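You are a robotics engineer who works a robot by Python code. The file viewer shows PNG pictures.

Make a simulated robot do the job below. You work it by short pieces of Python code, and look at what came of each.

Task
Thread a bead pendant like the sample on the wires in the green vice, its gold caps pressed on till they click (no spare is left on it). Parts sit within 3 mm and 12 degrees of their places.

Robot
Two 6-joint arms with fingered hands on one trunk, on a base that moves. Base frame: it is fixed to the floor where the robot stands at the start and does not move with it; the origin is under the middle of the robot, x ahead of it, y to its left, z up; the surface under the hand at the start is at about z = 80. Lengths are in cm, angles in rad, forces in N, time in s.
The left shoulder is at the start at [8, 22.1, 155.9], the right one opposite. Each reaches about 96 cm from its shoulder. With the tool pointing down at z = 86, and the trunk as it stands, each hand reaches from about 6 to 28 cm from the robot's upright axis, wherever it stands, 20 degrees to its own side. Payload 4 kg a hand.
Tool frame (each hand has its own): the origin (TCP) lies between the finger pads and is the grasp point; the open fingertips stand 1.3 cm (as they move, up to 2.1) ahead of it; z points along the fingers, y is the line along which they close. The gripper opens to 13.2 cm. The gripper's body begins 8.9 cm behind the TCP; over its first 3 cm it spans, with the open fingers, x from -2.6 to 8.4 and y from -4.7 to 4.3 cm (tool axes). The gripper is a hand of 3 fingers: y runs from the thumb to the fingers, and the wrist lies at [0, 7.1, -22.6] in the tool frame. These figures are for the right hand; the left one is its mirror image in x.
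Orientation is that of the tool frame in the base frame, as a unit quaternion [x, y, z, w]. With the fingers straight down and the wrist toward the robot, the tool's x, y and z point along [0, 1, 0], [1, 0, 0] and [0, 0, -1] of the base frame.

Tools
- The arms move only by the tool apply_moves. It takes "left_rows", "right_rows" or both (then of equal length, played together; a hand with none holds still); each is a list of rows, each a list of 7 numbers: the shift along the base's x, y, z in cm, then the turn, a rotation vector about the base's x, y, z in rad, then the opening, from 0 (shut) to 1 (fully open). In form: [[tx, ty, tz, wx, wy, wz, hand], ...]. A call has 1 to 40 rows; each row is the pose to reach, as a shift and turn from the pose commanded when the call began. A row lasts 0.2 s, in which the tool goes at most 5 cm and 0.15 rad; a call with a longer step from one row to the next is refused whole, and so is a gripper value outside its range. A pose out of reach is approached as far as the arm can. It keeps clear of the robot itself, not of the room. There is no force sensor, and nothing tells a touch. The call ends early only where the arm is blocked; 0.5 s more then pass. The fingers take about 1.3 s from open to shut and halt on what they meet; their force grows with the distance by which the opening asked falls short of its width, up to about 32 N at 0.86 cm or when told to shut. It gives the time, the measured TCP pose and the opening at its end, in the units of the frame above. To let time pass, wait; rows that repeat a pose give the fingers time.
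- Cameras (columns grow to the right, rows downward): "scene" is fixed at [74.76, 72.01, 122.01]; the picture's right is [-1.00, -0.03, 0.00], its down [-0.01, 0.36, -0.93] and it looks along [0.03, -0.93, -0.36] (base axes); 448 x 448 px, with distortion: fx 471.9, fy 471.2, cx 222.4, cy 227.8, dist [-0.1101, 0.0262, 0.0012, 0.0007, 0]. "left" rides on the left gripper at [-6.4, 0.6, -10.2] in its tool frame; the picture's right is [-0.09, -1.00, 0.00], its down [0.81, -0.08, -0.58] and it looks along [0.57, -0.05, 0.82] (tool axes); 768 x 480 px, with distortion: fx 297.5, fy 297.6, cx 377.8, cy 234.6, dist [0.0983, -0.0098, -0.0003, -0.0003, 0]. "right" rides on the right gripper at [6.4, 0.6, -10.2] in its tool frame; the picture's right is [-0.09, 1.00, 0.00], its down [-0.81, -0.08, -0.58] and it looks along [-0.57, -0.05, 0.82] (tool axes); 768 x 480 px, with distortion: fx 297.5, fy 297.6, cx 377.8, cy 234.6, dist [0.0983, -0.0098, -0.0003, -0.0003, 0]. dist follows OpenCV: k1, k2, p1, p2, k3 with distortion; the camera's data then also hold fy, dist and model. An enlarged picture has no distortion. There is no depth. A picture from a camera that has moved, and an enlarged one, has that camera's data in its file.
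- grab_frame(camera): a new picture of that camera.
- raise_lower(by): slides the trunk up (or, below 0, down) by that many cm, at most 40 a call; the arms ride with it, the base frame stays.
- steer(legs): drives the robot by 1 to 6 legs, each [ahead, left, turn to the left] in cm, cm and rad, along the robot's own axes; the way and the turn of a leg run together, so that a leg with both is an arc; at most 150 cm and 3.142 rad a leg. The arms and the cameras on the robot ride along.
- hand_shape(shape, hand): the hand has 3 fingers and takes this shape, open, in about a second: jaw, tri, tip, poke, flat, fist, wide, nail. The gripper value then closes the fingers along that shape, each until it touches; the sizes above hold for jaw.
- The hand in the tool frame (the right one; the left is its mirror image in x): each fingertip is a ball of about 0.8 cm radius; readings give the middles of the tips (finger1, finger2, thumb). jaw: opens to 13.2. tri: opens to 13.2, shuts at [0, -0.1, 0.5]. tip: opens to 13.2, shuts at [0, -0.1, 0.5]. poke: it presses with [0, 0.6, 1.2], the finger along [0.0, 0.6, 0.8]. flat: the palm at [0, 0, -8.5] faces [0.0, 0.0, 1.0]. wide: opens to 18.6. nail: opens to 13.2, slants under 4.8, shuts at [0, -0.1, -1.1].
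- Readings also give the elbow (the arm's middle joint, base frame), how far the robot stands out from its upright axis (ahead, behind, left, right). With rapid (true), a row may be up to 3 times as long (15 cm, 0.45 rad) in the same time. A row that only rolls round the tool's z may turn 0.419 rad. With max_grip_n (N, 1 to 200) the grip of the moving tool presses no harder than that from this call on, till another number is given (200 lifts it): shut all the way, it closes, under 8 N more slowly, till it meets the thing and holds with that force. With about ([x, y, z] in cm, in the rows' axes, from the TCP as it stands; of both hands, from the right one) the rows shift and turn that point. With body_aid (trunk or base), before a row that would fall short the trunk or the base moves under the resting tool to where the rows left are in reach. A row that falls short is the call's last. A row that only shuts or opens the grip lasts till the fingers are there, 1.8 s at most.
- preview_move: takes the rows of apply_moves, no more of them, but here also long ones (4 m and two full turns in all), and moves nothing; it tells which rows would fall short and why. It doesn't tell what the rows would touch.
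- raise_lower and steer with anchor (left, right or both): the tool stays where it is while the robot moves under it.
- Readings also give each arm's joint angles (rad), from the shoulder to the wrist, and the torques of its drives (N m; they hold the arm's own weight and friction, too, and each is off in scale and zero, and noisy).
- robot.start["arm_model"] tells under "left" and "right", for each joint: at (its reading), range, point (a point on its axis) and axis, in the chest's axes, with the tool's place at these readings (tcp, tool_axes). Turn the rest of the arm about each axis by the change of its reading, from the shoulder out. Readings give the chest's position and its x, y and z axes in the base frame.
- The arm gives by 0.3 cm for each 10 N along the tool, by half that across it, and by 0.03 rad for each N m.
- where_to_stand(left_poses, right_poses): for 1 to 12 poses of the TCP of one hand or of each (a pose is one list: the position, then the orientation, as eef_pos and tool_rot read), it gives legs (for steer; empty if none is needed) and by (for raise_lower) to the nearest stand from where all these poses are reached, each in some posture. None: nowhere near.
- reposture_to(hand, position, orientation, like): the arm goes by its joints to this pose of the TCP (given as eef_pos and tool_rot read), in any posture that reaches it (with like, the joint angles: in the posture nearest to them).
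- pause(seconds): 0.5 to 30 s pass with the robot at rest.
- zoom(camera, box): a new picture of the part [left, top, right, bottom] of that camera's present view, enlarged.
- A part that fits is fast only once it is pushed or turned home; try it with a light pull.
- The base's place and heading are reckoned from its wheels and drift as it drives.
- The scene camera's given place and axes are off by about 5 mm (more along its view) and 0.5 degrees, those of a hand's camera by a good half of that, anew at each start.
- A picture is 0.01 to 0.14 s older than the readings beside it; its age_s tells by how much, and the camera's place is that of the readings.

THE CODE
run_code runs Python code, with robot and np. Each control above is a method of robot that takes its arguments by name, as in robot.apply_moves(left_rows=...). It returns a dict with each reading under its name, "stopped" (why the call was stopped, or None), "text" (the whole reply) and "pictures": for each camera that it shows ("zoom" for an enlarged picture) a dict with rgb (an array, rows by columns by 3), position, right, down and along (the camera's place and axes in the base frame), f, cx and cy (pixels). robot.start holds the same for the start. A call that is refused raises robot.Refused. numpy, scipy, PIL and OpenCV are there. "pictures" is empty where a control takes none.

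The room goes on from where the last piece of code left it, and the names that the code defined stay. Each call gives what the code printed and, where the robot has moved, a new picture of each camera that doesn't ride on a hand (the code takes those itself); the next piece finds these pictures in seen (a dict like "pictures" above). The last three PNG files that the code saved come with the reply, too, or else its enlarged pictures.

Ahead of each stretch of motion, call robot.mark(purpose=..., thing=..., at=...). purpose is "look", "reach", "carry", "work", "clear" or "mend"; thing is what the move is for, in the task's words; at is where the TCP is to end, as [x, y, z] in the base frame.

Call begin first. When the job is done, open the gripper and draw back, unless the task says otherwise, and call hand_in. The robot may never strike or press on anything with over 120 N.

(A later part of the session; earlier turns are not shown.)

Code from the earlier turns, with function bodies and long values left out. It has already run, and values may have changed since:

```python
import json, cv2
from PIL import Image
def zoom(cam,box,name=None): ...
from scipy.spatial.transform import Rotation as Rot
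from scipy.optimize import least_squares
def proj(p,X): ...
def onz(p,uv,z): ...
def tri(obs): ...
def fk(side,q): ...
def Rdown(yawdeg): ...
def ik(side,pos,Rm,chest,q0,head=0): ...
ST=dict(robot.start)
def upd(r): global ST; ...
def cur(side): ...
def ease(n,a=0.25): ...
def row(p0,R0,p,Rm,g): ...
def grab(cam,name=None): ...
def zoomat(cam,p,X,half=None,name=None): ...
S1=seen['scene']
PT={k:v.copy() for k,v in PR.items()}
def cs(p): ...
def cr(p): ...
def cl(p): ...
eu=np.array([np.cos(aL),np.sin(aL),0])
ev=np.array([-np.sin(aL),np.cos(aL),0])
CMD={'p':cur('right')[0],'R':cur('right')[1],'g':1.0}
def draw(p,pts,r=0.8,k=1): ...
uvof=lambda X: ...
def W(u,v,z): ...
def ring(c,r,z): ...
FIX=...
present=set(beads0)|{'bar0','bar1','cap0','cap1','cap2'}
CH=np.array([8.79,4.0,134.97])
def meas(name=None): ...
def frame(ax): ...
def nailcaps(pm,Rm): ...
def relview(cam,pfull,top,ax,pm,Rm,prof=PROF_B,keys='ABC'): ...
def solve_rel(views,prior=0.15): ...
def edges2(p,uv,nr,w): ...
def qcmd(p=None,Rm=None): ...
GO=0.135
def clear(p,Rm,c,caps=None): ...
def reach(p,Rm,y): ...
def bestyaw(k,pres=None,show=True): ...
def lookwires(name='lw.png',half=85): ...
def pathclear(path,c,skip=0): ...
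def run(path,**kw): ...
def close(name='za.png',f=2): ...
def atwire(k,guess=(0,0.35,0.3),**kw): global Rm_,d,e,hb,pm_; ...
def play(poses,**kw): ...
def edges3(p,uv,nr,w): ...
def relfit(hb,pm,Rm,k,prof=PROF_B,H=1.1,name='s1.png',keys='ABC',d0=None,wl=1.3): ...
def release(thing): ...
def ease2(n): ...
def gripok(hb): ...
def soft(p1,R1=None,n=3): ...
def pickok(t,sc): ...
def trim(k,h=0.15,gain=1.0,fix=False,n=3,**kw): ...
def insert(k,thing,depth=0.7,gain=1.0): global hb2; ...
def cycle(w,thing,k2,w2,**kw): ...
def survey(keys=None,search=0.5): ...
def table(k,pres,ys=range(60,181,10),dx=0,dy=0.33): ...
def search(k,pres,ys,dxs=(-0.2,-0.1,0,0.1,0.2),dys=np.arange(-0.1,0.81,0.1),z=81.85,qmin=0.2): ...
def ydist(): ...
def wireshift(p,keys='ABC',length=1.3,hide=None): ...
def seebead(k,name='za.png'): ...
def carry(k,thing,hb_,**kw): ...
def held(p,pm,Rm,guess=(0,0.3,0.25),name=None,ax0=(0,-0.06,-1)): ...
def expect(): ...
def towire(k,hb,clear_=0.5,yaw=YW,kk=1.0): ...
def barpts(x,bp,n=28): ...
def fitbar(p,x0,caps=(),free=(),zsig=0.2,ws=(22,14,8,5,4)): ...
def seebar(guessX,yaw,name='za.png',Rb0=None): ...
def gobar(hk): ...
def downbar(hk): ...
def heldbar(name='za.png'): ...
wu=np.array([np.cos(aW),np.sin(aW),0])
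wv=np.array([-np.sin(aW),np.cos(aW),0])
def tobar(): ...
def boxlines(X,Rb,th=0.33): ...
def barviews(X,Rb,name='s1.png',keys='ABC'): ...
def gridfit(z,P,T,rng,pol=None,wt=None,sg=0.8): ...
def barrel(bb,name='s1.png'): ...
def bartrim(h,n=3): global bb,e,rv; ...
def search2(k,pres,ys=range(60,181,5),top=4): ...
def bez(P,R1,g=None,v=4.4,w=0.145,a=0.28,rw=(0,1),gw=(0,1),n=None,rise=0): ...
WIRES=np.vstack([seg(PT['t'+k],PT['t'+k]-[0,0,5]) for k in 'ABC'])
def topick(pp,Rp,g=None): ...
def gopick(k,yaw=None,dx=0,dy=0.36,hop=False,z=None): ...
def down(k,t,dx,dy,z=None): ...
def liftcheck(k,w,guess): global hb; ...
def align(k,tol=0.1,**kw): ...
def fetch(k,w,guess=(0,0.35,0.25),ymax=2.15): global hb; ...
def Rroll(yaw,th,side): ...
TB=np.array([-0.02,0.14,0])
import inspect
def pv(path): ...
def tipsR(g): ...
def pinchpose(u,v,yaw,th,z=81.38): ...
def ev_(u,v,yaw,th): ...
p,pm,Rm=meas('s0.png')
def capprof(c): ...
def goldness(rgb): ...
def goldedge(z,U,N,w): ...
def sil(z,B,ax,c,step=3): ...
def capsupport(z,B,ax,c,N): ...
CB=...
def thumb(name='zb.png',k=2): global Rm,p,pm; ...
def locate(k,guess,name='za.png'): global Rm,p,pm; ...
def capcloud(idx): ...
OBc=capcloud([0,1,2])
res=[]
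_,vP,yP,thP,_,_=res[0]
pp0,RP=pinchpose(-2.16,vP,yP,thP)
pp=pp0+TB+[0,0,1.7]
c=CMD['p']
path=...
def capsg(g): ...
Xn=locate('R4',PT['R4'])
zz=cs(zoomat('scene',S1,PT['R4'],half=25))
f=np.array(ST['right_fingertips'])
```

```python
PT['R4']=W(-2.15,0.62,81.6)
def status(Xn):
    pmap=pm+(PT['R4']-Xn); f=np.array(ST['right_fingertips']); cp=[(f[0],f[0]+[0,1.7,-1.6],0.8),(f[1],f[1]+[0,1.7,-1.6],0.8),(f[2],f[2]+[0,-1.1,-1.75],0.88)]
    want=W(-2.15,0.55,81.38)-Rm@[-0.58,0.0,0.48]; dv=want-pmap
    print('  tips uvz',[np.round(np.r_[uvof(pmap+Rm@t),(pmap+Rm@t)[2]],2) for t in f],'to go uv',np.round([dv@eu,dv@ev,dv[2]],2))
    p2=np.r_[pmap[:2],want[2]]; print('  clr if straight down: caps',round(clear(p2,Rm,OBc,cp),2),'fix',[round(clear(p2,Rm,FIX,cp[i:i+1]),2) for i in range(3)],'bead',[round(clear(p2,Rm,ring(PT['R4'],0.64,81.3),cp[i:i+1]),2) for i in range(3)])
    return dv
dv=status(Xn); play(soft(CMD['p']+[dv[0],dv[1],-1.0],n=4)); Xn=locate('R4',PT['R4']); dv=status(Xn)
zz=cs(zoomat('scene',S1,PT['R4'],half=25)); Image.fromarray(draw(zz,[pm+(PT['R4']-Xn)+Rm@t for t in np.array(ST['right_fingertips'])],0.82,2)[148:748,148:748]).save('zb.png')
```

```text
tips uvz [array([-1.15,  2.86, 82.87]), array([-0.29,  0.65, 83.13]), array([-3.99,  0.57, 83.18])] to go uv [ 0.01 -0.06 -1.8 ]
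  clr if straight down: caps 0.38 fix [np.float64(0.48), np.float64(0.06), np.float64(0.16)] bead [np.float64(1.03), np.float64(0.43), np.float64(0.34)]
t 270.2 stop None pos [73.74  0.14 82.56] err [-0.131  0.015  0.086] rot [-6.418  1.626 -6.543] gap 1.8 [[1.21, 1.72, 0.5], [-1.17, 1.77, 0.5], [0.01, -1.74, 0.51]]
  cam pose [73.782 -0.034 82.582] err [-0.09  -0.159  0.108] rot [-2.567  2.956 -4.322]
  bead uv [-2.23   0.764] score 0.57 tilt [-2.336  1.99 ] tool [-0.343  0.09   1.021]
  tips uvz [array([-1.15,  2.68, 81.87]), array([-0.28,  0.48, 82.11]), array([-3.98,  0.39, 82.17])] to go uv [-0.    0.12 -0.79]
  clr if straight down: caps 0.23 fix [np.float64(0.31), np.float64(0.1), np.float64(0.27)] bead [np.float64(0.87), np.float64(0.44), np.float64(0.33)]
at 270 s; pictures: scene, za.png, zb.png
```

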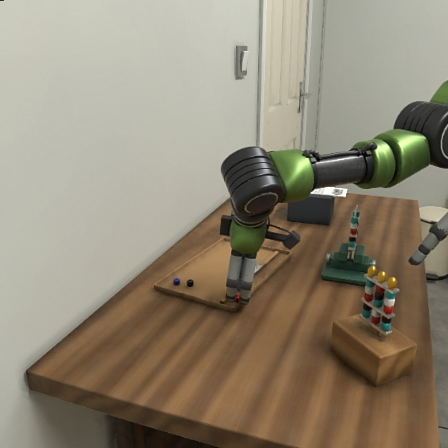

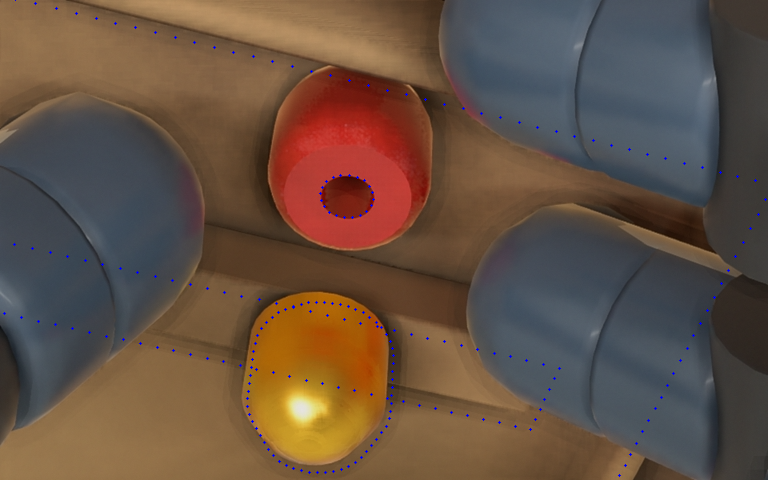

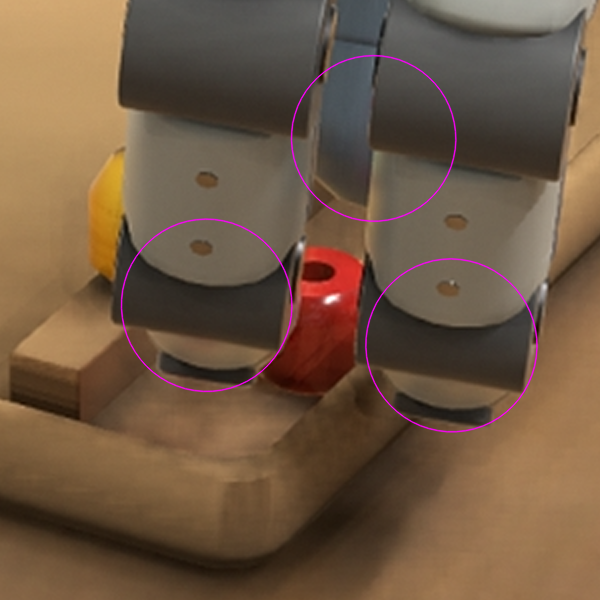

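```python
play(soft(CMD['p']+0.11*ev-0.03*eu+[0,0,-0.85],n=4)); Xn=locate('R4',PT['R4']); dv=status(Xn)
zz=cs(zoomat('scene',S1,PT['R4'],half=25)); Image.fromarray(draw(zz,[pm+(PT['R4']-Xn)+Rm@t for t in np.array(ST['right_fingertips'])],0.82,2)[148:748,148:748]).save('zb.png')
hb=held(p,pm,Rm,Rm.T@(Xn-pm),ax0=tuple(Rm.T@[0,0,1.]))
```

```text
t 271.3 stop None pos [73.69  0.04 81.79] err [-0.07  -0.109  0.166] rot [-8.41   1.748 -6.648] gap 1.79 [[1.21, 1.72, 0.5], [-1.17, 1.77, 0.5], [-0.07, -1.78, 0.41]]
  cam pose [73.77   0.154 81.79 ] err [0.01  0.005 0.166] rot [-5.125  2.599 -6.726]
  bead uv [-2.087  0.771] score 0.62 tilt [-0.983  0.505] tool [-0.505  0.001  0.245]
  tips uvz [array([-1.12,  2.77, 81.07]), array([-0.26,  0.57, 81.32]), array([-3.97,  0.41, 81.49])] to go uv [-0.02  0.03  0.  ]
  clr if straight down: caps 0.29 fix [np.float64(0.39), np.float64(0.08), np.float64(0.31)] bead [np.float64(0.96), np.float64(0.45), np.float64(0.33)]
  held top [-0.428  0.01   0.126] axis [-0.091 -0.049 -0.995] bottom [-0.328  0.064  1.22 ] world tilt deg [-0.834  0.502]
at 271 s; pictures: scene, za.png, zb.png
```

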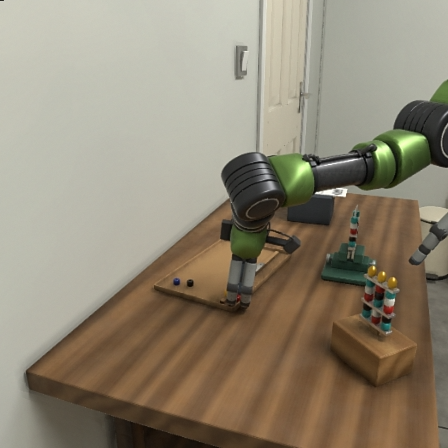

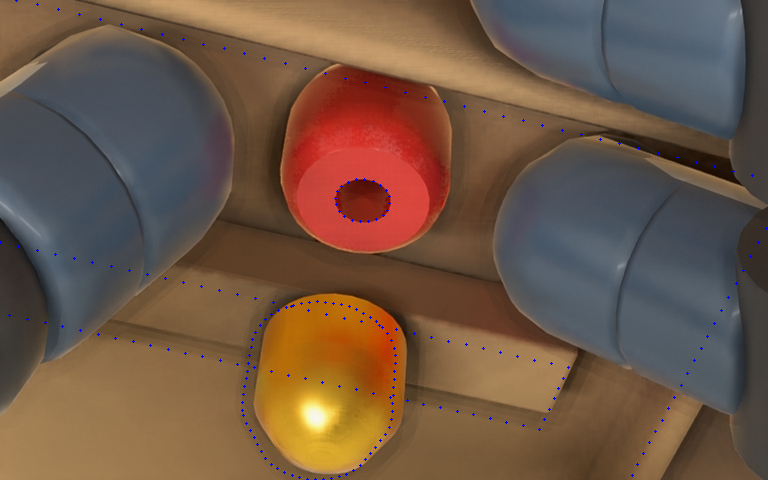

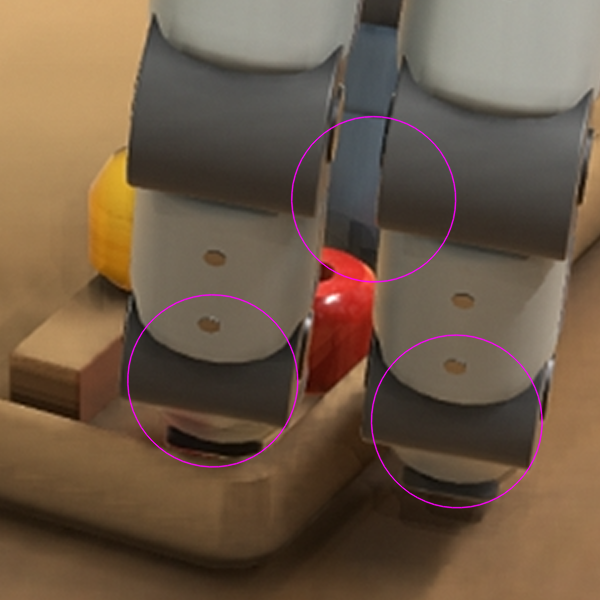

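```python
play([(CMD['p'],CMD['R'],0.0)],max_grip_n=2); p,pm,Rm=meas(); hb=held(p,pm,Rm,(-0.48,0,0.2),name='s0.png',ax0=tuple(Rm.T@[0,0,1.])); print(ydist())
Xn=locate('R4',PT['R4']); zoomat('scene',S1,PT['R4'],half=25,name='zb.png')
```

```text
t 272.2 stop None pos [73.67  0.03 81.93] err [-0.09  -0.119  0.306] rot [-8.426 -0.302 -8.583] gap 0.22 [[1.16, 0.97, 0.65], [-1.24, 1.29, 0.61], [-0.08, -1.06, 0.54]]
  cam pose [73.801 -0.104 81.99 ] err [ 0.041 -0.252  0.366] rot [-7.115  0.423 -6.576]
  held top [-0.432  0.15   0.27 ] axis [-0.07  -0.065 -0.995] bottom [-0.356  0.221  1.365] world tilt deg [-2.297 -0.1  ]
2.19
  cam pose [73.801 -0.104 81.99 ] err [ 0.041 -0.252  0.366] rot [-7.115  0.423 -6.576]
  bead uv [-2.166  0.618] score 0.56 tilt [-2.515 -0.156] tool [-0.536  0.138  0.444]
at 272 s; pictures: scene, s0.png, za.png, zb.png
```

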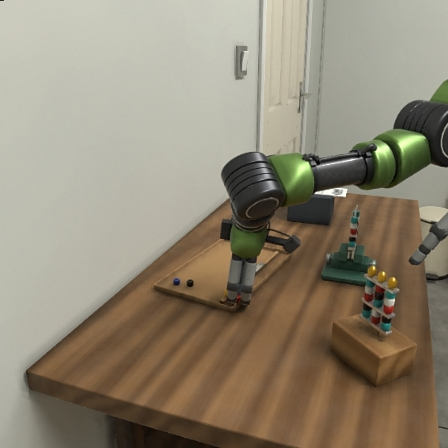

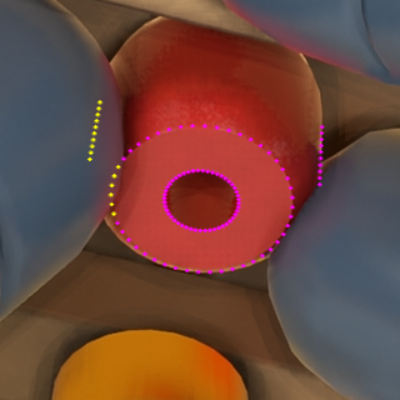

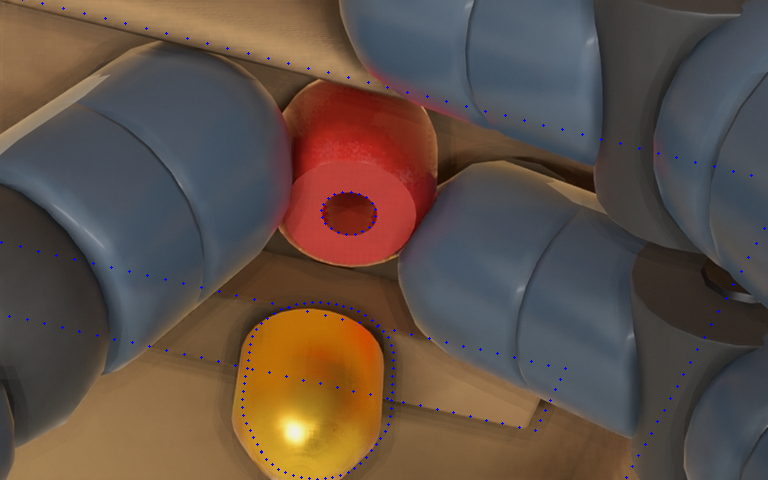

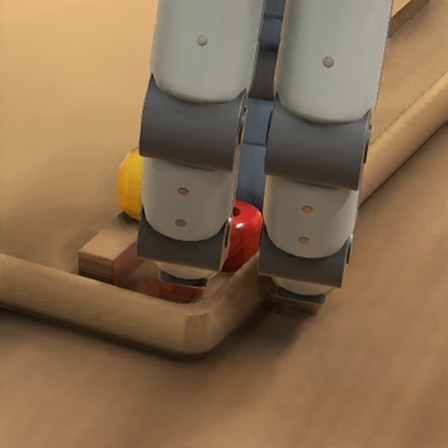

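```python
c=CMD['p'].copy(); robot.mark(purpose='carry',thing='red bead',at=(c+[0,0,1.0]).tolist())
play([(c+[0,0,h],CMD['R'],0) for h in (0.12,0.24,0.36,0.5,0.7,0.95)]); p,pm,Rm=meas(); hb=held(p,pm,Rm,hb['top'],name='s0.png',ax0=tuple(hb['ax'])); print(ydist(),pm+Rm@hb['top'])
zoomat('right',p,pm+Rm@hb['top'],half=70,name='za.png'); zoomat('scene',S1,PT['R4'],half=25,name='zb.png')
```

```text
t 273.9 stop None pos [73.65  0.06 82.47] err [-0.11  -0.089 -0.104] rot [-6.418  1.626 -6.543] gap 0.25 [[1.15, 0.83, 0.5], [-1.15, 1.37, 0.62], [0.0, -1.0, 0.51]]
  cam pose [73.638  0.122 82.442] err [-0.122 -0.026 -0.132] rot [-3.734  1.883 -5.995]
  held top [-0.449  0.293  0.285] axis [-0.125  0.004 -0.992] bottom [-0.311  0.289  1.376] world tilt deg [1.476 3.184]
2.1 [74.148  0.338 82.192]
at 274 s; pictures: scene, s0.png, za.png, zb.png
```

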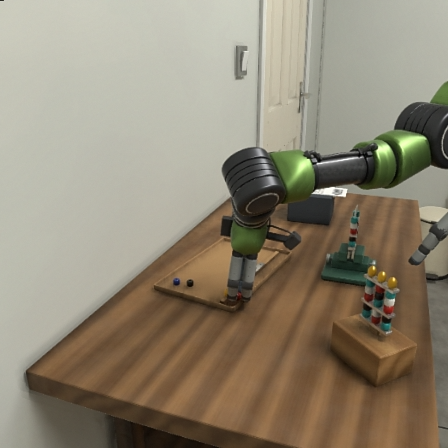

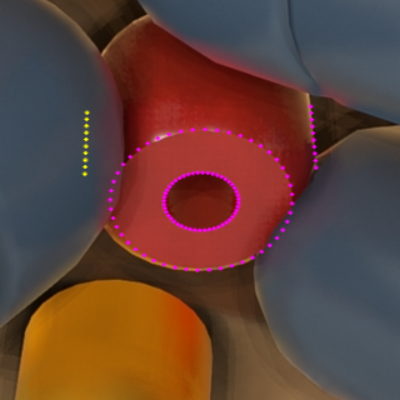

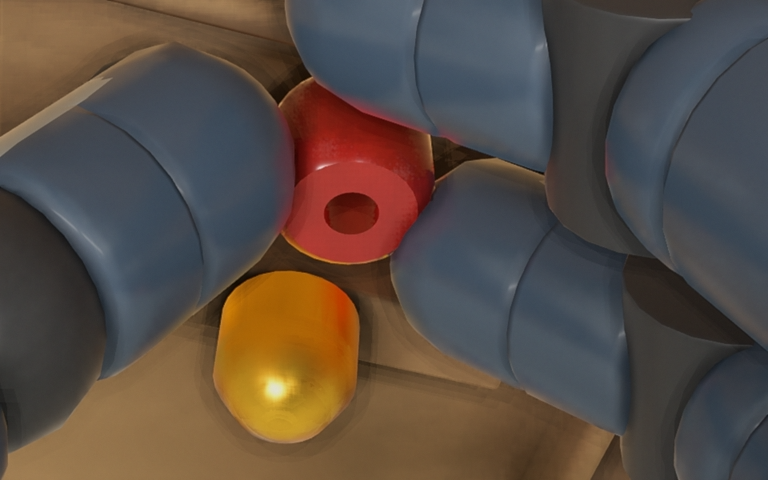

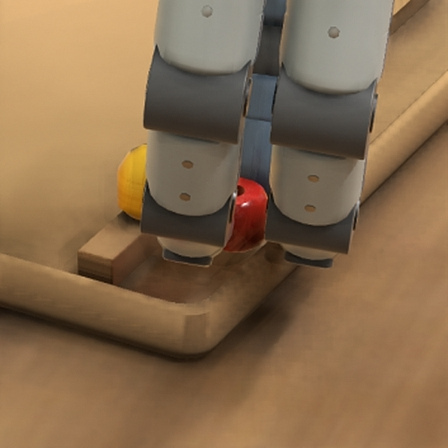

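```python
present.discard('R4'); path,p1=towire('B',hb,clear_=0.55,yaw=141.7); 
c=CMD['p']; d_=c-p1; d_[2]=0; d_/=np.linalg.norm(d_); R1=path[-1][1]
path=bez([c+[0,0,4],c+[0,0,11],p1+d_*9+[0,0,4.5],p1+[0,0,3.2],p1+[0,0,1.6],p1],R1,rw=(0.07,0.9),v=3.4); pv(path)
def curcaps():
    f=np.array(ST['right_fingertips']); return [(f[0],f[0]+[0,1.7,-1.6],0.8),(f[1],f[1]+[0,1.7,-1.6],0.8),(f[2],f[2]+[0,-1.1,-1.75],0.88)]
cp=curcaps(); print([round(clear(a,b,OBc,cp),2) for a,b,_ in path[:6]],[round(clear(a,b,WIRES,cp),2) for a,b,_ in path[-6:]],[round(clear(p1-[0,0,h],R1,WIRES,cp),2) for h in (0.5,0.9,1.1,1.3)])
robot.mark(purpose='carry',thing='red bead',at=p1.tolist()); run(path); print(ydist())
atwire('B',guess=hb['top']); p=grab('right'); zoomat('right',p,PT['tB'],half=80,name='za.png')
```

```text
17 [3.352 0.121] every row is in reach
right fingertips at the last pose, as now bent (base frame): [[50.3, -13.9, 95.1], [51.3, -11.7, 95.3], [52.4, -14.1, 95.4]]
[np.float64(0.88), np.float64(1.71), np.float64(3.91), np.float64(6.75), 9, 9] [np.float64(2.27), np.float64(2.0), np.float64(1.51), np.float64(1.12), np.float64(0.95), np.float64(0.92)] [np.float64(0.6), np.float64(0.42), np.float64(0.36), np.float64(0.34)]
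t 277.7 stop None pos [ 51.48 -13.5   95.65] err [-0.18  -0.063 -0.078] rot [-7.922 -6.619 -5.253] gap 0.04 [[1.23, 0.74, 0.45], [-1.22, 1.03, 0.5], [-0.08, -0.66, 0.31]]
1.545
  cam pose [ 51.635 -13.563  95.78 ] err [-0.025 -0.126  0.052] rot [-6.213 -6.5   -4.562]
  held top [ 0.512  0.367 -0.932] axis [-0.319 -0.007 -0.948] bottom [0.863 0.374 0.11 ] world tilt deg [7.303 9.021]
  delta [ 0.1   0.02 -0.05] bottom-tip [-0.868 -0.983  1.608] n [0, 0] wire shift [10.5  3.5]
  bias [ 0.075 -0.104 -0.   ]
at 278 s; pictures: scene, s1.png, za.png
```

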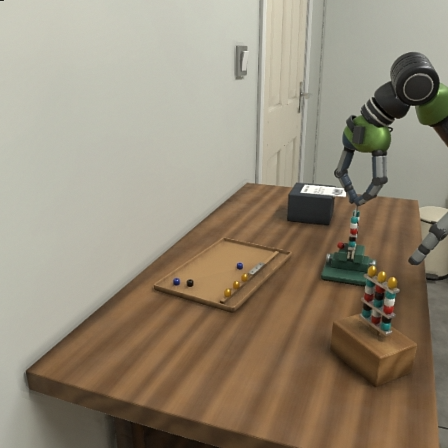

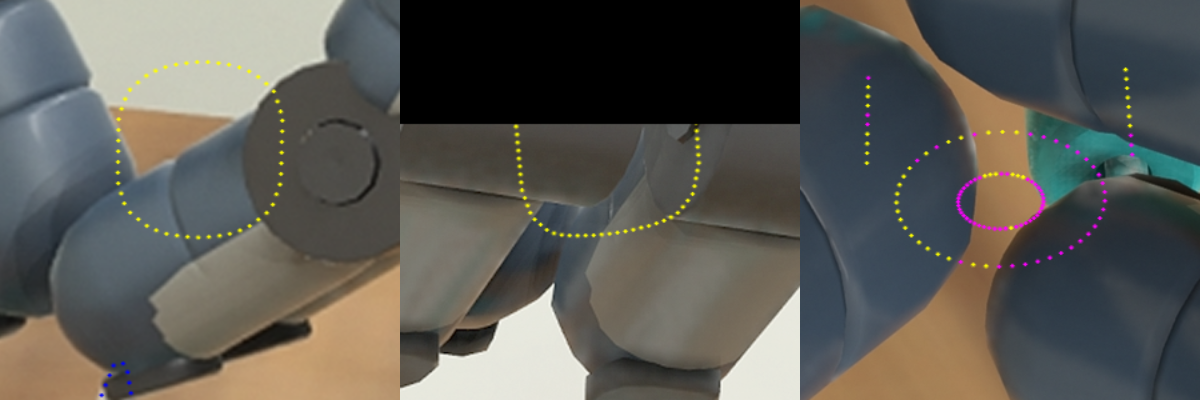

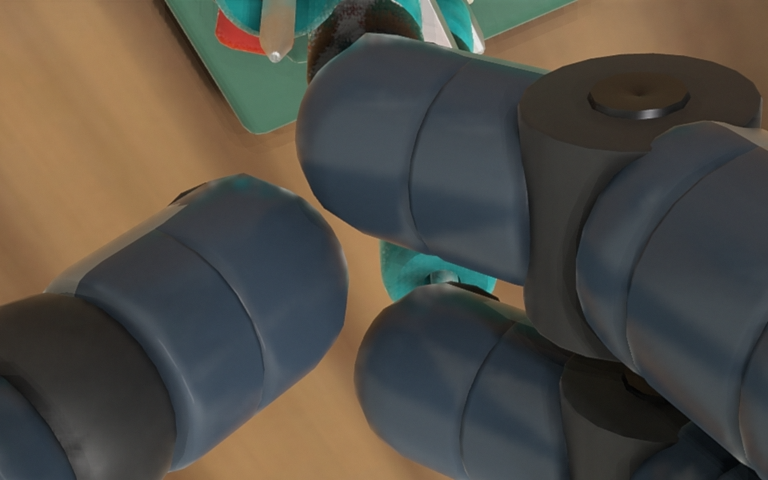

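```python
zoom('scene',[318,215,388,285],'za.png'); lf=grab('left'); Image.fromarray(lf['rgb'][::-1,::-1]).save('zb.png'); p=grab('right','s0.png')
```

```text
at 278 s; pictures: za.png, zb.png, s0.png
```

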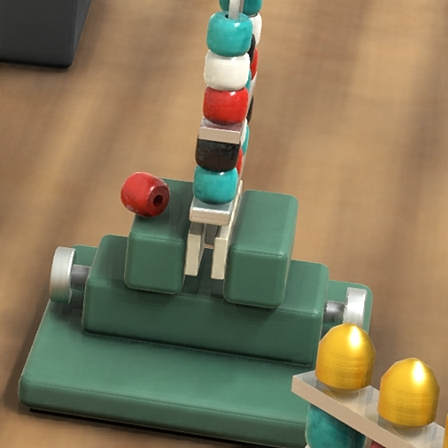

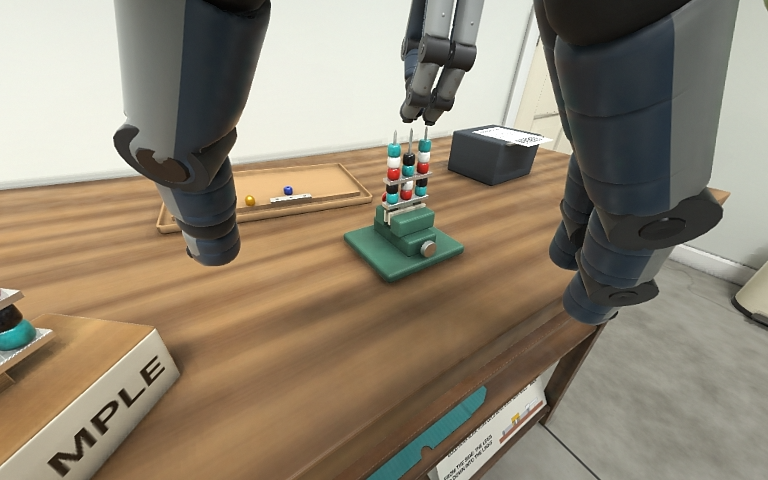

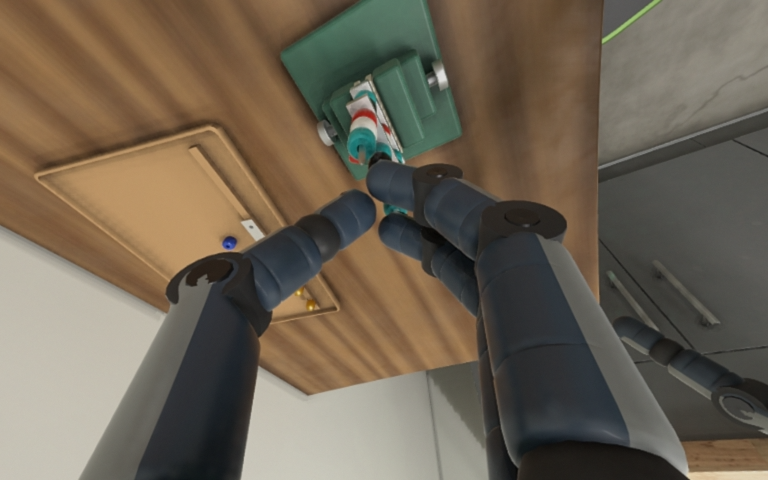

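```python
zs=cs(zoom('scene',[322,228,372,278])); Image.fromarray(cv2.resize(zs['rgb'],None,fx=2,fy=2,interpolation=cv2.INTER_CUBIC)).save('za.png')
Xg=onz(zs,np.array([[ (341-322)*8.96,(245.5-228)*8.96]]),86.3) if False else None
zl=cl(zoomat('left',lf,np.array([53,-13.5,85.5]),half=64)); Image.fromarray(zl['rgb'][::-1,::-1]).save('zb.png')
zr=cr(zoomat('right',p,np.array([53,-13.5,86]),half=70)); Image.fromarray(zr['rgb']).save('s0.png')
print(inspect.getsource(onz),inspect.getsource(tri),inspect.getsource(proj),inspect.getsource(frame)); print(zl['position'],zr['position'],wu,wv)
```

```text
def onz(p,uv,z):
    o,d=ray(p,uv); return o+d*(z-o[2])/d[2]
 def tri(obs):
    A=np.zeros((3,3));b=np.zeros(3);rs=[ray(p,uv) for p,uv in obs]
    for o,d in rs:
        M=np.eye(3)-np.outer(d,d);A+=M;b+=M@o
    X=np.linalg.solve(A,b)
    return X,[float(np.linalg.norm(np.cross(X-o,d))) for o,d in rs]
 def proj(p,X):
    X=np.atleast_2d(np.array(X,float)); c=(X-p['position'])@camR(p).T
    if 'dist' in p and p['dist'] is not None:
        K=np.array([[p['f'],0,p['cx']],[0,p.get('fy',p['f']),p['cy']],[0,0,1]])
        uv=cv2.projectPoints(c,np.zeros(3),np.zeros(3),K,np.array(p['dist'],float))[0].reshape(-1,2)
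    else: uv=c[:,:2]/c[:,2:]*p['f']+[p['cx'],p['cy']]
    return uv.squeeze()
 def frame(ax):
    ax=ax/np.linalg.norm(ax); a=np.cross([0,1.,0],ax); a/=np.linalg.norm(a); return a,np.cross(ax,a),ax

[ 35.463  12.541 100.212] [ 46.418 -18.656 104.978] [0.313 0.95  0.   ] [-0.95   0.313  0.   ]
at 278 s; pictures: za.png, zb.png, s0.png
```

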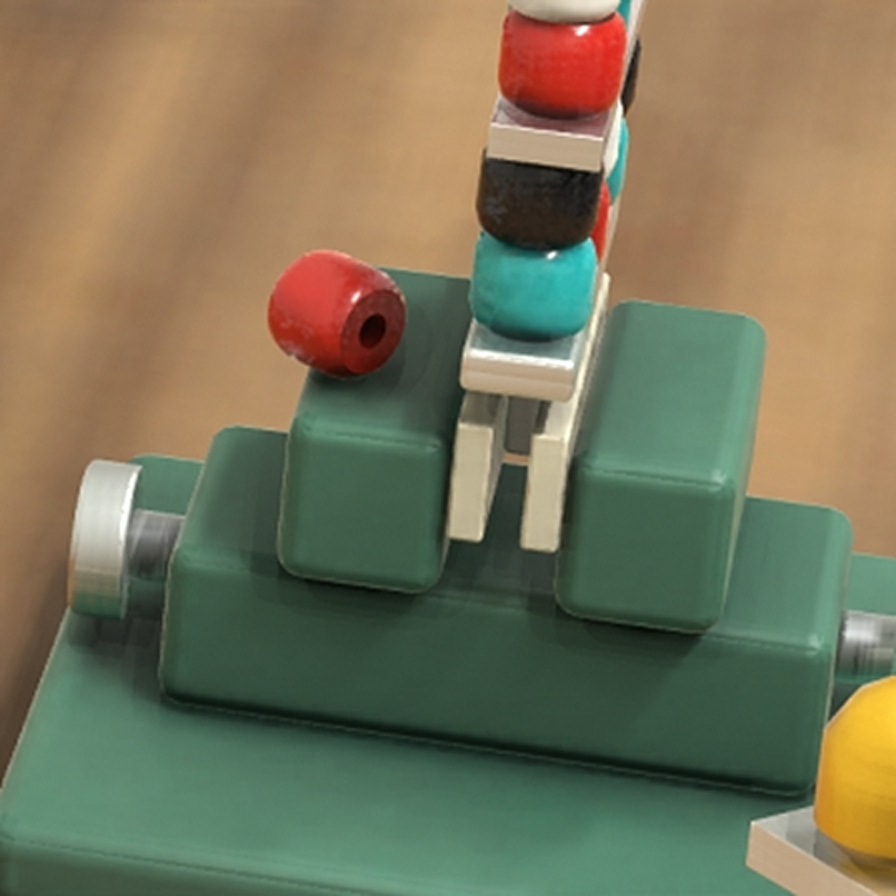

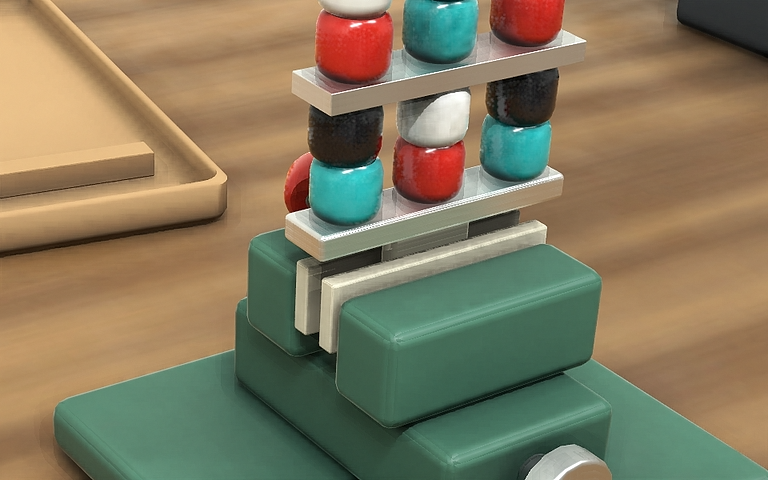

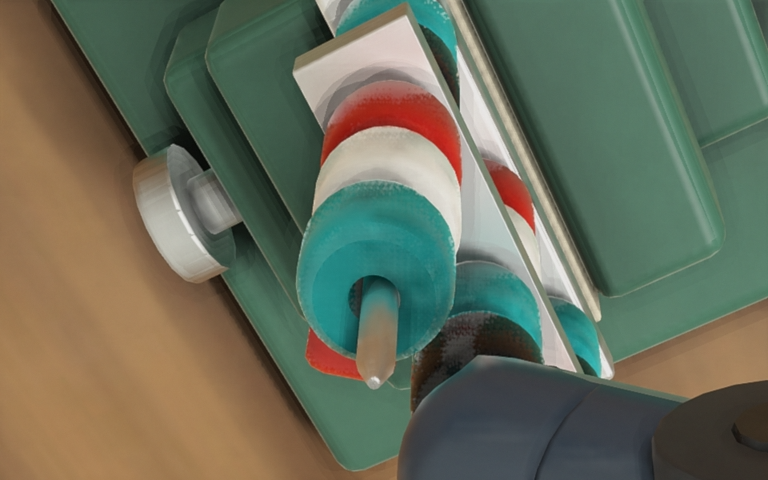

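```python
B0=np.r_[PT['tB'][:2],0]
def V(a,b,z): return B0+a*wu+b*wv+np.array([0,0,z])
def abz(X): return np.round([(X-B0)@wu,(X-B0)@wv,X[2]],2)
dwl=wireshift(cl(zoomat('left',lf,PT['tB'],half=40)),'AC',1.0)[0]; print(dwl)
zl2=dict(zl); zl2['cx']+=dwl[0]*40/64; zl2['cy']+=dwl[1]*40/64
fl=lambda u,v:(767-u,479-v); fs=lambda u,v:((u+.5)/2-.5,(v+.5)/2-.5-1+0)
for nm,s_,l_ in [('near jaw top outer C',(728,478),(390,328)),('near jaw top inner C',(578,468),(345,300)),('far jaw top outer C',(290,428),(250,238)),('base bar C corner top',(574,366),(325,240)),('slide top far C',(178,556),(237,303)),('plate corner',(5,815),(55,410))]:
    X,r=tri([(zs,fs(*s_)),(zl2,fl(*l_))]); print(nm,abz(X),np.round(r,2))
for nm,s_ in [('hole',(373,329)),('centre',(336,313))]:
    print(nm,[abz(onz(zs,fs(*s_),z_)) for z_ in (85.8,86.0,86.2,86.4)])
```

```text
[10.75 -1.  ]
near jaw top outer C [ 2.49  2.29 85.57] [0.09 0.09]
near jaw top inner C [ 2.31  0.72 85.36] [0.08 0.08]
far jaw top outer C [ 2.34 -2.36 85.33] [0.04 0.04]
base bar C corner top [ 2.7   0.59 86.64] [0.01 0.01]
slide top far C [ 1.89 -3.46 83.37] [0. 0.]
plate corner [ 5.41 -4.66 81.46] [0.11 0.11]
hole [array([ 0.41, -1.72, 85.8 ]), array([ 0.9 , -1.68, 86.  ]), array([ 1.38, -1.64, 86.2 ]), array([ 1.87, -1.61, 86.4 ])]
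centre [array([ 0.09, -2.16, 85.8 ]), array([ 0.58, -2.12, 86.  ]), array([ 1.07, -2.08, 86.2 ]), array([ 1.55, -2.04, 86.4 ])]
at 278 s; pictures: 978_zoom.png
```

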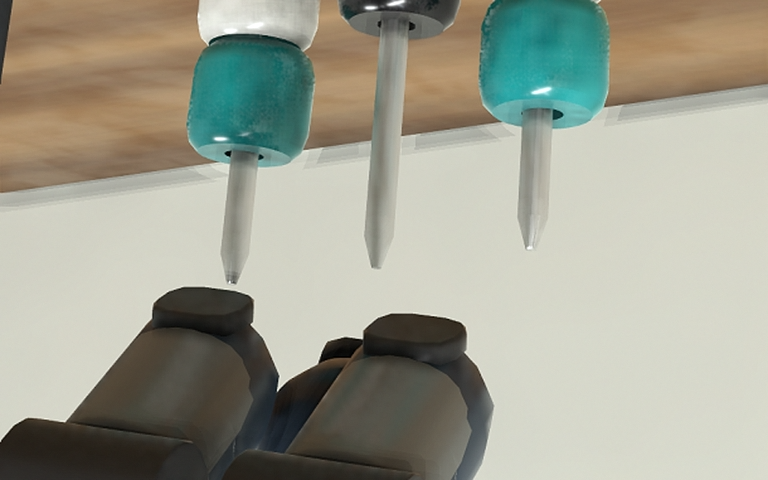

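```python
qn=np.array(ST['right_joint angles']); print(qn)
p0_,R0_,_=fk('right',qn); p1_,R1_,_=fk('right',qn+[0,0,0,0,0,0,0.1]); print('j6 axis in tool',Rot.from_matrix(R0_.T@R1_).as_rotvec()*10, 'tcp shift',R0_.T@(p1_-p0_)*10)
Sc=cs(grab('scene'))
for nm,uv_ in [('box front L',(288,220)),('box front R',(331,224)),('box back R',(336,207)),('table edge',(428,300)),('table edge2',(421,210)),('tray corner',(290,254)),('tray far',(226,242)),('block',(377,386)),('block2',(413,365)),('block3',(332,343))]: print(nm,np.round(onz(Sc,uv_,80.0),1))
XB=V(0.7,-2.11,86.04); print(XB)
for psi in (252,257,262):
  for th in (0,-0.1,-0.2,-0.3):
    R_=Rroll(psi,th,-1); p_=XB+[0,0,0.2]-R_@[-0.58,0,0.48]
    q,err,_=ik('right',p_,R_,CH,np.array([-0.2,0,0,2.0,0.4,-1.7,1.8])); q2,err2,_=ik('right',p_+[0,0,6],R_,CH,q); print(psi,th,round(err,2),np.round(q,2),round(err2,2),round(q2[5],2))
```

```text
[-0.243 -0.072  0.     2.403 -0.482 -1.754 -2.412]
j6 axis in tool [ 0.    -0.643  0.766] tcp shift [-9.075 -0.346 -0.29 ]
box front L [ 61.1 -43.9  80. ]
box front R [ 50.3 -41.4  80. ]
box back R [ 46.2 -55.5  80. ]
table edge [39.6 -2.3 80. ]
table edge2 [ 22.1 -54.1  80. ]
tray corner [ 62.8 -22.   80. ]
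tray far [ 76.9 -28.3  80. ]
block [55.3 21.4 80. ]
block2 [48.8 16.8 80. ]
block3 [59.7 11.4 80. ]
[ 54.01  -12.983  86.04 ]
252 0 0.0 [ 0.05 -0.    0.    2.03  0.68 -1.76  2.06] 0.0 -1.9
252 -0.1 0.0 [ 0.09  0.04  0.    1.97  0.76 -1.81  2.1 ] 0.0 -1.93
252 -0.2 0.0 [ 0.12  0.08  0.    1.9   0.84 -1.85  2.13] 0.0 -1.96
252 -0.3 0.0 [ 0.15  0.12  0.    1.82  0.92 -1.88  2.16] 0.0 -1.98
257 0 0.0 [ 0.05  0.01  0.    2.01  0.71 -1.81  2.  ] 0.0 -1.95
257 -0.1 0.0 [ 0.09  0.06  0.    1.94  0.78 -1.86  2.04] 0.0 -1.98
257 -0.2 0.0 [ 0.12  0.1   0.    1.87  0.86 -1.9   2.07] 0.1 -2.01
257 -0.3 0.0 [ 0.14  0.14  0.    1.79  0.93 -1.94  2.11] 0.78 -2.01
262 0 0.0 [ 0.05  0.03  0.    1.99  0.73 -1.86  1.94] 0.0 -1.99
262 -0.1 0.0 [ 0.08  0.08  0.    1.92  0.8  -1.91  1.98] 0.61 -2.01
262 -0.2 0.0 [ 0.11  0.12  0.    1.85  0.87 -1.95  2.02] 1.49 -2.01
262 -0.3 0.0 [ 0.13  0.16  0.    1.76  0.93 -1.99  2.06] 2.26 -2.01
at 278 s; pictures: none, as the robot has not moved
```

```python
def box(a0,a1,b0,b1,z0,z1,d=0.25):
    A=np.linspace(a0,a1,max(2,int((a1-a0)/d)+1));Bq=np.linspace(b0,b1,max(2,int((b1-b0)/d)+1));Z=np.linspace(z0,z1,max(2,int((z1-z0)/d)+1))
    g=np.array(np.meshgrid(A,Bq,Z)).reshape(3,-1).T; m=np.isin(g[:,0],A[[0,-1]])|np.isin(g[:,1],Bq[[0,-1]])|(g[:,2]==Z[-1]); g=g[m]
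    return B0+g[:,:1]*wu+g[:,1:2]*wv+g[:,2:]*[0,0,1]
PEND=np.vstack([box(-2.8,2.8,-0.62,0.62,86.3,92.5),WIRES]); JAW=box(-2.35,2.35,-2.3,2.3,83.4,85.4,0.15); VICE=np.vstack([JAW,box(-1.9,1.9,-3.5,3.5,81.5,83.4),box(-5.5,5.5,-4.8,4.8,80,81.5,0.5),box(-0.8,0.8,-4.7,-3.5,81.7,83.3)])
def body(g=GO):
    y=0.79+6.6*g; c=[]
    for s in(1,-1): c+=[([s*1.2,y,0.53],[s*1.2,y+1.7,-1.07],0.8),([s*1.2,y+1.7,-1.07],[s*1.2,y+2.8,-4.5],1.08),([s*1.2,y+2.8,-4.5],[s*1.2,3.2,-9],1.2)]
    c+=[([0,-y-0.1,0.4],[0,-y-1.2,-1.35],0.88),([0,-y-1.2,-1.35],[0,-y-2.3,-4],1.0),([0,-y-2.3,-4],[0,-3.3,-9],1.4)]
    c+=[([0,-1.5,-11.5],[0,1.5,-11.5],3.3),([0,0,-13],[0,7.1,-22.6],4.5),([6.4,-1.2,-11],[6.4,2.4,-11],2.2)]
    return [(np.array(a,float),np.array(b,float),r) for a,b,r in c]
def clr(p_,R_,cl_,caps):
    q=(cl_-p_)@R_; return min(np.linalg.norm(q-a-np.clip((q-a)@(b-a)/((b-a)@(b-a)),0,1)[:,None]*(b-a),axis=1).min()-r for a,b,r in caps)
def low(p_,R_,caps): return np.array([min((p_+R_@a)[2],(p_+R_@b)[2])-r for a,b,r in caps])
def spinpath(yaw0,R0,yaw1,R1,P,n,tau=0.95,g=GO,rw=(0.08,0.85),hd=10):
    pos=bez(P,CMD['R'],g=g,n=n,gw=(0.2,0.4)); s=np.r_[0,np.cumsum(np.linalg.norm(np.diff([CMD['p']]+[x[0] for x in pos],axis=0),axis=1))][1:]; out=[]
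    E0=Rot.from_matrix(R0@Rdown(yaw0).T).as_rotvec(); E1=Rot.from_matrix(R1@Rdown(yaw1).T).as_rotvec(); axf=np.array([np.sin(np.radians(hd)),-np.cos(np.radians(hd)),0])
    for i,(p_,_,g_) in enumerate(pos):
        u=np.clip(((i+1)/n-rw[0])/(rw[1]-rw[0]),0,1); u=0.55*u+0.45*(3*u*u-2*u**3)
        out.append((p_,Rot.from_rotvec(E0*(1-u)+E1*u+axf*tau*np.sin(np.pi*u)**1.5).as_matrix()@Rdown(yaw0+(yaw1-yaw0)*u),g_))
    return out
def jpath(path,q=None):
    q=np.array(ST['right_joint angles']) if q is None else q; o=[]
    for p_,R_,g_ in path: q,err,_=ik('right',p_,R_,CH,q); o.append(np.r_[q,err])
    return np.array(o)
PSI=256.7; RK=Rroll(PSI,-0.15,-1); pk=XB+[0,0,0.2]-RK@[-0.58,0,0.48]; hov=pk-1.2*wv+[0,0,1.8]; c=CMD['p']
path=spinpath(141.7,CMD['R'],PSI-360,RK,[c+[0,0,5],c+[9,0,9],hov-13*wv+[0,0,13],hov-6*wv+[0,0,4],hov-1.5*wv+[0,0,1.2],hov],32,tau=0.8)
J=jpath(path); print(np.round(J[::2][:,[0,1,3,4,5,6,7]],2)); print(np.round([clr(a,b,PEND,body()) for a,b,_ in path],1)); pv(path)
print('pick clr',clr(pk,RK,PEND,body()),[round(clr(pk,RK,JAW,[x]),2) for x in body()[:7:3]])
for S_,dy in (((54,-28),15),((55,-27),30),((56,-28),0)):
    RS=Rroll(PSI+dy,1.08,-1); ps=np.r_[S_,80.9]-RS@[-0.58,0,0.48]; q,err,_=ik('right',ps,RS,CH,J[-1,:7]); print(S_,dy,np.round(q,2),round(err,2),np.round(low(ps,RS,body(0.07))-80,2),round(clr(ps,RS,np.vstack([VICE,PEND]),body(0.07)),1),'wrist',np.round(ps+RS@[0,7.1,-22.6],1))
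```

```text
[[-0.23 -0.06  2.39 -0.47 -1.76 -2.42  0.  ]
 [-0.24 -0.03  2.4  -0.49 -1.81 -2.4   0.  ]
 [-0.26  0.03  2.39 -0.62 -1.92 -2.23  0.  ]
 [-0.25  0.08  2.37 -0.71 -2.01 -1.98  0.09]
 [-0.21  0.07  2.35 -0.68 -2.01 -1.6   1.71]
 [-0.14  0.04  2.31 -0.52 -2.01 -1.16  2.67]
 [-0.06  0.01  2.26 -0.26 -2.01 -0.72  2.71]
 [ 0.02 -0.02  2.21  0.04 -2.01 -0.3   2.92]
 [ 0.06 -0.05  2.14  0.32 -2.01  0.11  4.04]
 [ 0.08 -0.03  2.07  0.58 -2.01  0.59  5.22]
 [ 0.09  0.03  1.99  0.78 -2.01  1.1   4.93]
 [ 0.11  0.1   1.92  0.89 -2.01  1.54  2.97]
 [ 0.12  0.15  1.89  0.9  -2.01  1.87  0.33]
 [ 0.11  0.14  1.9   0.84 -1.93  2.08  0.  ]
 [ 0.11  0.13  1.91  0.83 -1.91  2.09  0.  ]
 [ 0.11  0.12  1.91  0.83 -1.91  2.09  0.  ]]
[1.2 1.5 1.9 2.5 3.1 3.9 4.8 5.8 6.9 8.1 9.2 8.5 7.2 5.8 4.4 3.  2.  1.2 0.8 0.7 0.8 1.  1.3 1.7 2.1 2.2 1.8 1.6 1.5 1.4 1.4 1.4]
32 [1.374 0.228] right hand would fall short: row 8, 9, 10, 11, 12, 13, 14, 15, 16, 17, 18, 19, 20, 21, 22, 23, 24, 25, 26, 27, 28, 29, 30, 31, 32 (row 8: joint 5 at its end (1 is at the shoulder); short by 1.4 cm and 0.175 rad; another posture of the arm reaches the last pose; with body_aid the robot looks for a pl
pick clr 0.21741635013459715 [np.float64(0.95), np.float64(-0.03), np.float64(0.12)]
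(54, -28) 15 [ 0.43 -0.49  0.    2.01  0.8  -0.98  0.48] 0.0 [1.97 3.07 4.98 0.05 1.15 3.06 0.02 0.31 0.75 3.15 3.22 9.24] 2.9 wrist [ 34.4 -26.3  94.9]
(55, -27) 30 [ 0.57 -0.4   0.    1.96  0.9  -1.3   0.22] 0.0 [1.97 3.07 4.98 0.05 1.15 3.06 0.02 0.31 0.75 3.15 3.22 9.24] 2.8 wrist [ 35.6 -30.4  94.9]
(56, -28) 0 [ 0.15 -0.44  0.    1.99  0.38 -0.68  1.11] 0.0 [1.97 3.07 4.98 0.05 1.15 3.06 0.02 0.31 0.75 3.15 3.22 9.24] 1.3 wrist [ 37.5 -21.3  94.9]
at 278 s; pictures: scene
```

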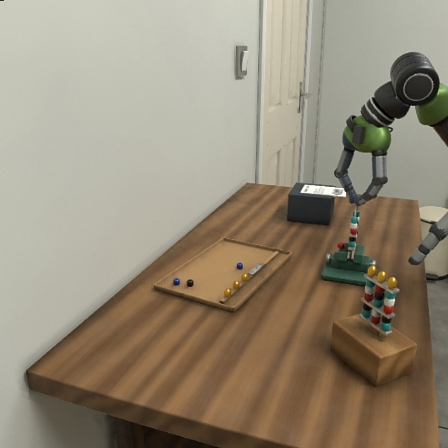

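```python
from math import comb
def jointpath(Q,p1,R1,n,g=GO,gw=(0.2,0.4)):
    Q=np.array(Q); m=len(Q)-1; t=np.linspace(0,1,300)[:,None]; Bq=sum(comb(m,i)*t**i*(1-t)**(m-i)*Q[i] for i in range(m+1))
    F=[fk('right',q)[:2] for q in Bq]; P_=np.array([f[0]+CH for f in F]); R_=Rot.from_matrix([f[1] for f in F])
    ds=np.hypot(np.linalg.norm(np.diff(P_,axis=0),axis=1)/4.0,(R_[1:]*R_[:-1].inv()).magnitude()/0.15); s=np.r_[0,np.cumsum(ds)]; out=[]; g0=CMD['g']
    for u in ease(n,0.25):
        tt=np.interp(u*s[-1],s,t[:,0]); q=sum(comb(m,i)*tt**i*(1-tt)**(m-i)*Q[i] for i in range(m+1)); pp_,RR,_=fk('right',q)
        out.append((pp_+CH,RR,g0+(g-g0)*float(np.clip((u-gw[0])/(gw[1]-gw[0]),0,1))))
    out[-1]=(p1,R1,g); return out
qa=ik('right',CMD['p'],CMD['R'],CH,qn)[0]; qa1=ik('right',CMD['p']+[0,0,4],CMD['R'],CH,qa)[0]
qh=ik('right',hov,RK,CH,J[-1,:7])[0]; qh1=ik('right',hov-4*wv+[0,0,1.5],RK,CH,qh)[0]
def mid(j6,j4,j5,P_,q0_):
    f=lambda x:fk('right',np.array([x[0],x[1],0,x[2],j4,j5,j6]))[0]+CH-P_; x=least_squares(f,q0_[[0,1,3]]).x; return np.array([x[0],x[1],0,x[2],j4,j5,j6])
qm1=mid(-1.6,-0.4,-1.8,np.array([62,-13,108.]),qa); qm2=mid(1.0,0.5,-1.8,np.array([71,-16,98.]),qh)
path=jointpath([qa,qa1,qm1,qm2,qh1,qh],hov,RK,32); J=jpath(path); print(np.round(np.c_[J[::2][:,[0,1,3,4,5,6,7]],[x[0] for x in path[::2]]],2))
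print(np.round([clr(a,b,PEND,body()) for a,b,_ in path],1),np.round([low(a,b,body()).min() for a,b,_ in path],1)); pv(path)
```

```text
[[ -0.23  -0.05   2.39  -0.47  -1.76  -2.42   0.    51.71 -13.43  96.07]
 [ -0.22  -0.02   2.41  -0.46  -1.8   -2.36   0.    52.55 -12.96  97.56]
 [ -0.21   0.01   2.41  -0.43  -1.82  -2.19   0.    54.39 -11.74  98.96]
 [ -0.18   0.04   2.39  -0.36  -1.82  -1.92   0.    57.21 -10.   100.53]
 [ -0.14   0.07   2.36  -0.27  -1.83  -1.54   0.    60.84  -8.45 102.45]
 [ -0.11   0.09   2.31  -0.16  -1.83  -1.14   0.    64.4   -8.04 104.19]
 [ -0.08   0.12   2.26  -0.04  -1.83  -0.73   0.    67.52  -8.9  105.19]
 [ -0.05   0.13   2.21   0.08  -1.83  -0.32   0.    69.89 -10.75 105.01]
 [ -0.02   0.15   2.15   0.2   -1.84   0.08   0.    71.21 -13.03 103.44]
 [  0.01   0.16   2.09   0.32  -1.85   0.47   0.    71.27 -15.09 100.71]
 [  0.04   0.18   2.04   0.44  -1.86   0.85   0.    69.98 -16.44  97.33]
 [  0.06   0.18   1.98   0.56  -1.87   1.23   0.    67.42 -16.8   93.93]
 [  0.08   0.18   1.93   0.67  -1.89   1.58   0.    63.9  -16.2   91.2 ]
 [  0.1    0.18   1.9    0.76  -1.9    1.85   0.    60.57 -15.17  89.71]
 [  0.11   0.16   1.89   0.81  -1.91   2.02   0.    57.91 -14.24  88.99]
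 [  0.11   0.13   1.9    0.83  -1.91   2.09   0.    56.09 -13.63  88.54]]
[ 1.4  1.9  2.4  3.   3.5  4.6  6.3  8.5 10.   9.9  9.9 10.  10.6 11.3 12.2 12.3 12.  11.6 11.2 10.9 10.4 10.   9.5  9.   8.1  7.   6.1  5.1  3.8  2.6  1.7
  1.4] [ 94.6  95.3  96.   96.7  97.4  98.1  99.   99.8 100.6 101.3 102.  102.3 102.1 101.8 101.3 100.7 100.   99.2  98.2  96.8  95.2  93.7  92.2  90.8  89.7  88.8
  88.3  87.9  87.5  87.2  86.9  86.8]
32 [2.281 0.209] right hand would fall short: row 21, 22, 23, 24, 25, 26, 27, 28, 29, 30, 31, 32 (row 21: joint 5 at its end (1 is at the shoulder); short by 1.7 cm and 5.62 rad; another posture of the arm reaches the last pose; with body_aid the robot looks for a place from which the rows are in reach)
right finger
at 278 s; pictures: scene
```

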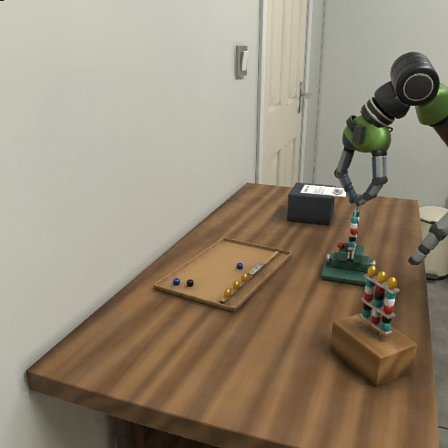

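```python
def rows2(path):
    rows=[]; prev=np.zeros(3)
    for q in path:
        r=np.array(row(CMD['p'],CMD['R'],*q),float); v=r[3:6]; n_=np.linalg.norm(v)
        if n_>1e-6: v=min([v,v*(1-2*np.pi/n_)],key=lambda x:np.linalg.norm(x-prev))
        r[3:6]=v; prev=v; rows.append(r.tolist())
    return rows
def run2(path,**kw):
    rows=rows2(path); t=robot.preview_move(right_rows=rows)['text']; assert t.startswith('every'),t
    r=upd(robot.apply_moves(right_rows=rows,**kw)); p_,R_,g=path[-1]; CMD.update(p=np.array(p_,float),R=R_,g=g); pm,Rr=cur('right')
    print('t',r['t'],'stop',r['stopped'],'pos',pm,'err',pm-CMD['p'],'rot',Rot.from_matrix(Rr@R_.T).as_rotvec()*1000,r['right_fingertips'],r['right_joint angles'])
    if r['stopped']: print(r['text']); CMD.update(p=pm,R=Rr)
    return r
rows=rows2(path); print(np.round(np.linalg.norm(np.diff(np.array(rows)[:,3:6],axis=0),axis=1),2)); print(robot.preview_move(right_rows=rows)['text'])
```

```text
[0.03 0.06 0.08 0.11 0.13 0.16 0.19 0.2  0.2  0.2  0.21 0.21 0.21 0.21 0.21 0.22 0.22 0.22 0.23 0.24 0.25 0.26 0.28 0.29 0.27 0.24 0.21 0.16 0.11 0.05 0.01]
every row is in reach
right fingertips at the last pose, as now bent (base frame): [[56.6, -14.5, 87.8], [54.2, -14.3, 88.1], [55.8, -12.9, 88.2]]
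at 278 s; pictures: scene
```

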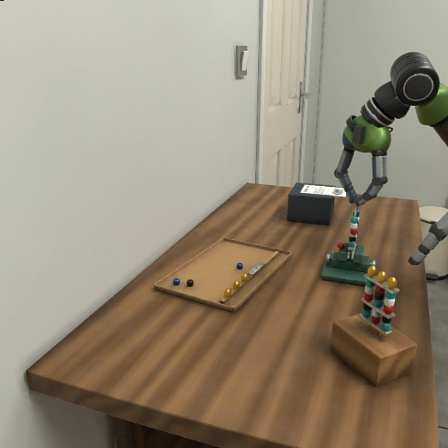

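```python
robot.mark(purpose='mend',thing='red bead',at=pk.tolist()); run2(path,rapid=True)
p,pm,Rm=meas('s0.png'); zr=cr(zoomat('right',p,XB,half=80,name='za.png')); zoomat('scene',S1,XB+[0,0,1],half=30,name='zb.png')
```

```text
t 284.6 stop None pos [ 55.77 -13.64  88.39] err [ 0.004 -0.107 -0.046] rot [ 9.206  1.612 -7.593] [[1.19, 1.67, 0.46], [-1.22, 1.74, 0.53], [0.05, -1.87, 0.39]] [0.115, 0.117, 0.0, 1.925, 0.843, -1.915, 2.098]
  cam pose [ 55.829 -13.678  88.392] err [ 0.063 -0.145 -0.044] rot [ 8.338 -0.291 -6.502]
at 285 s; pictures: scene, s0.png, za.png, zb.png
```

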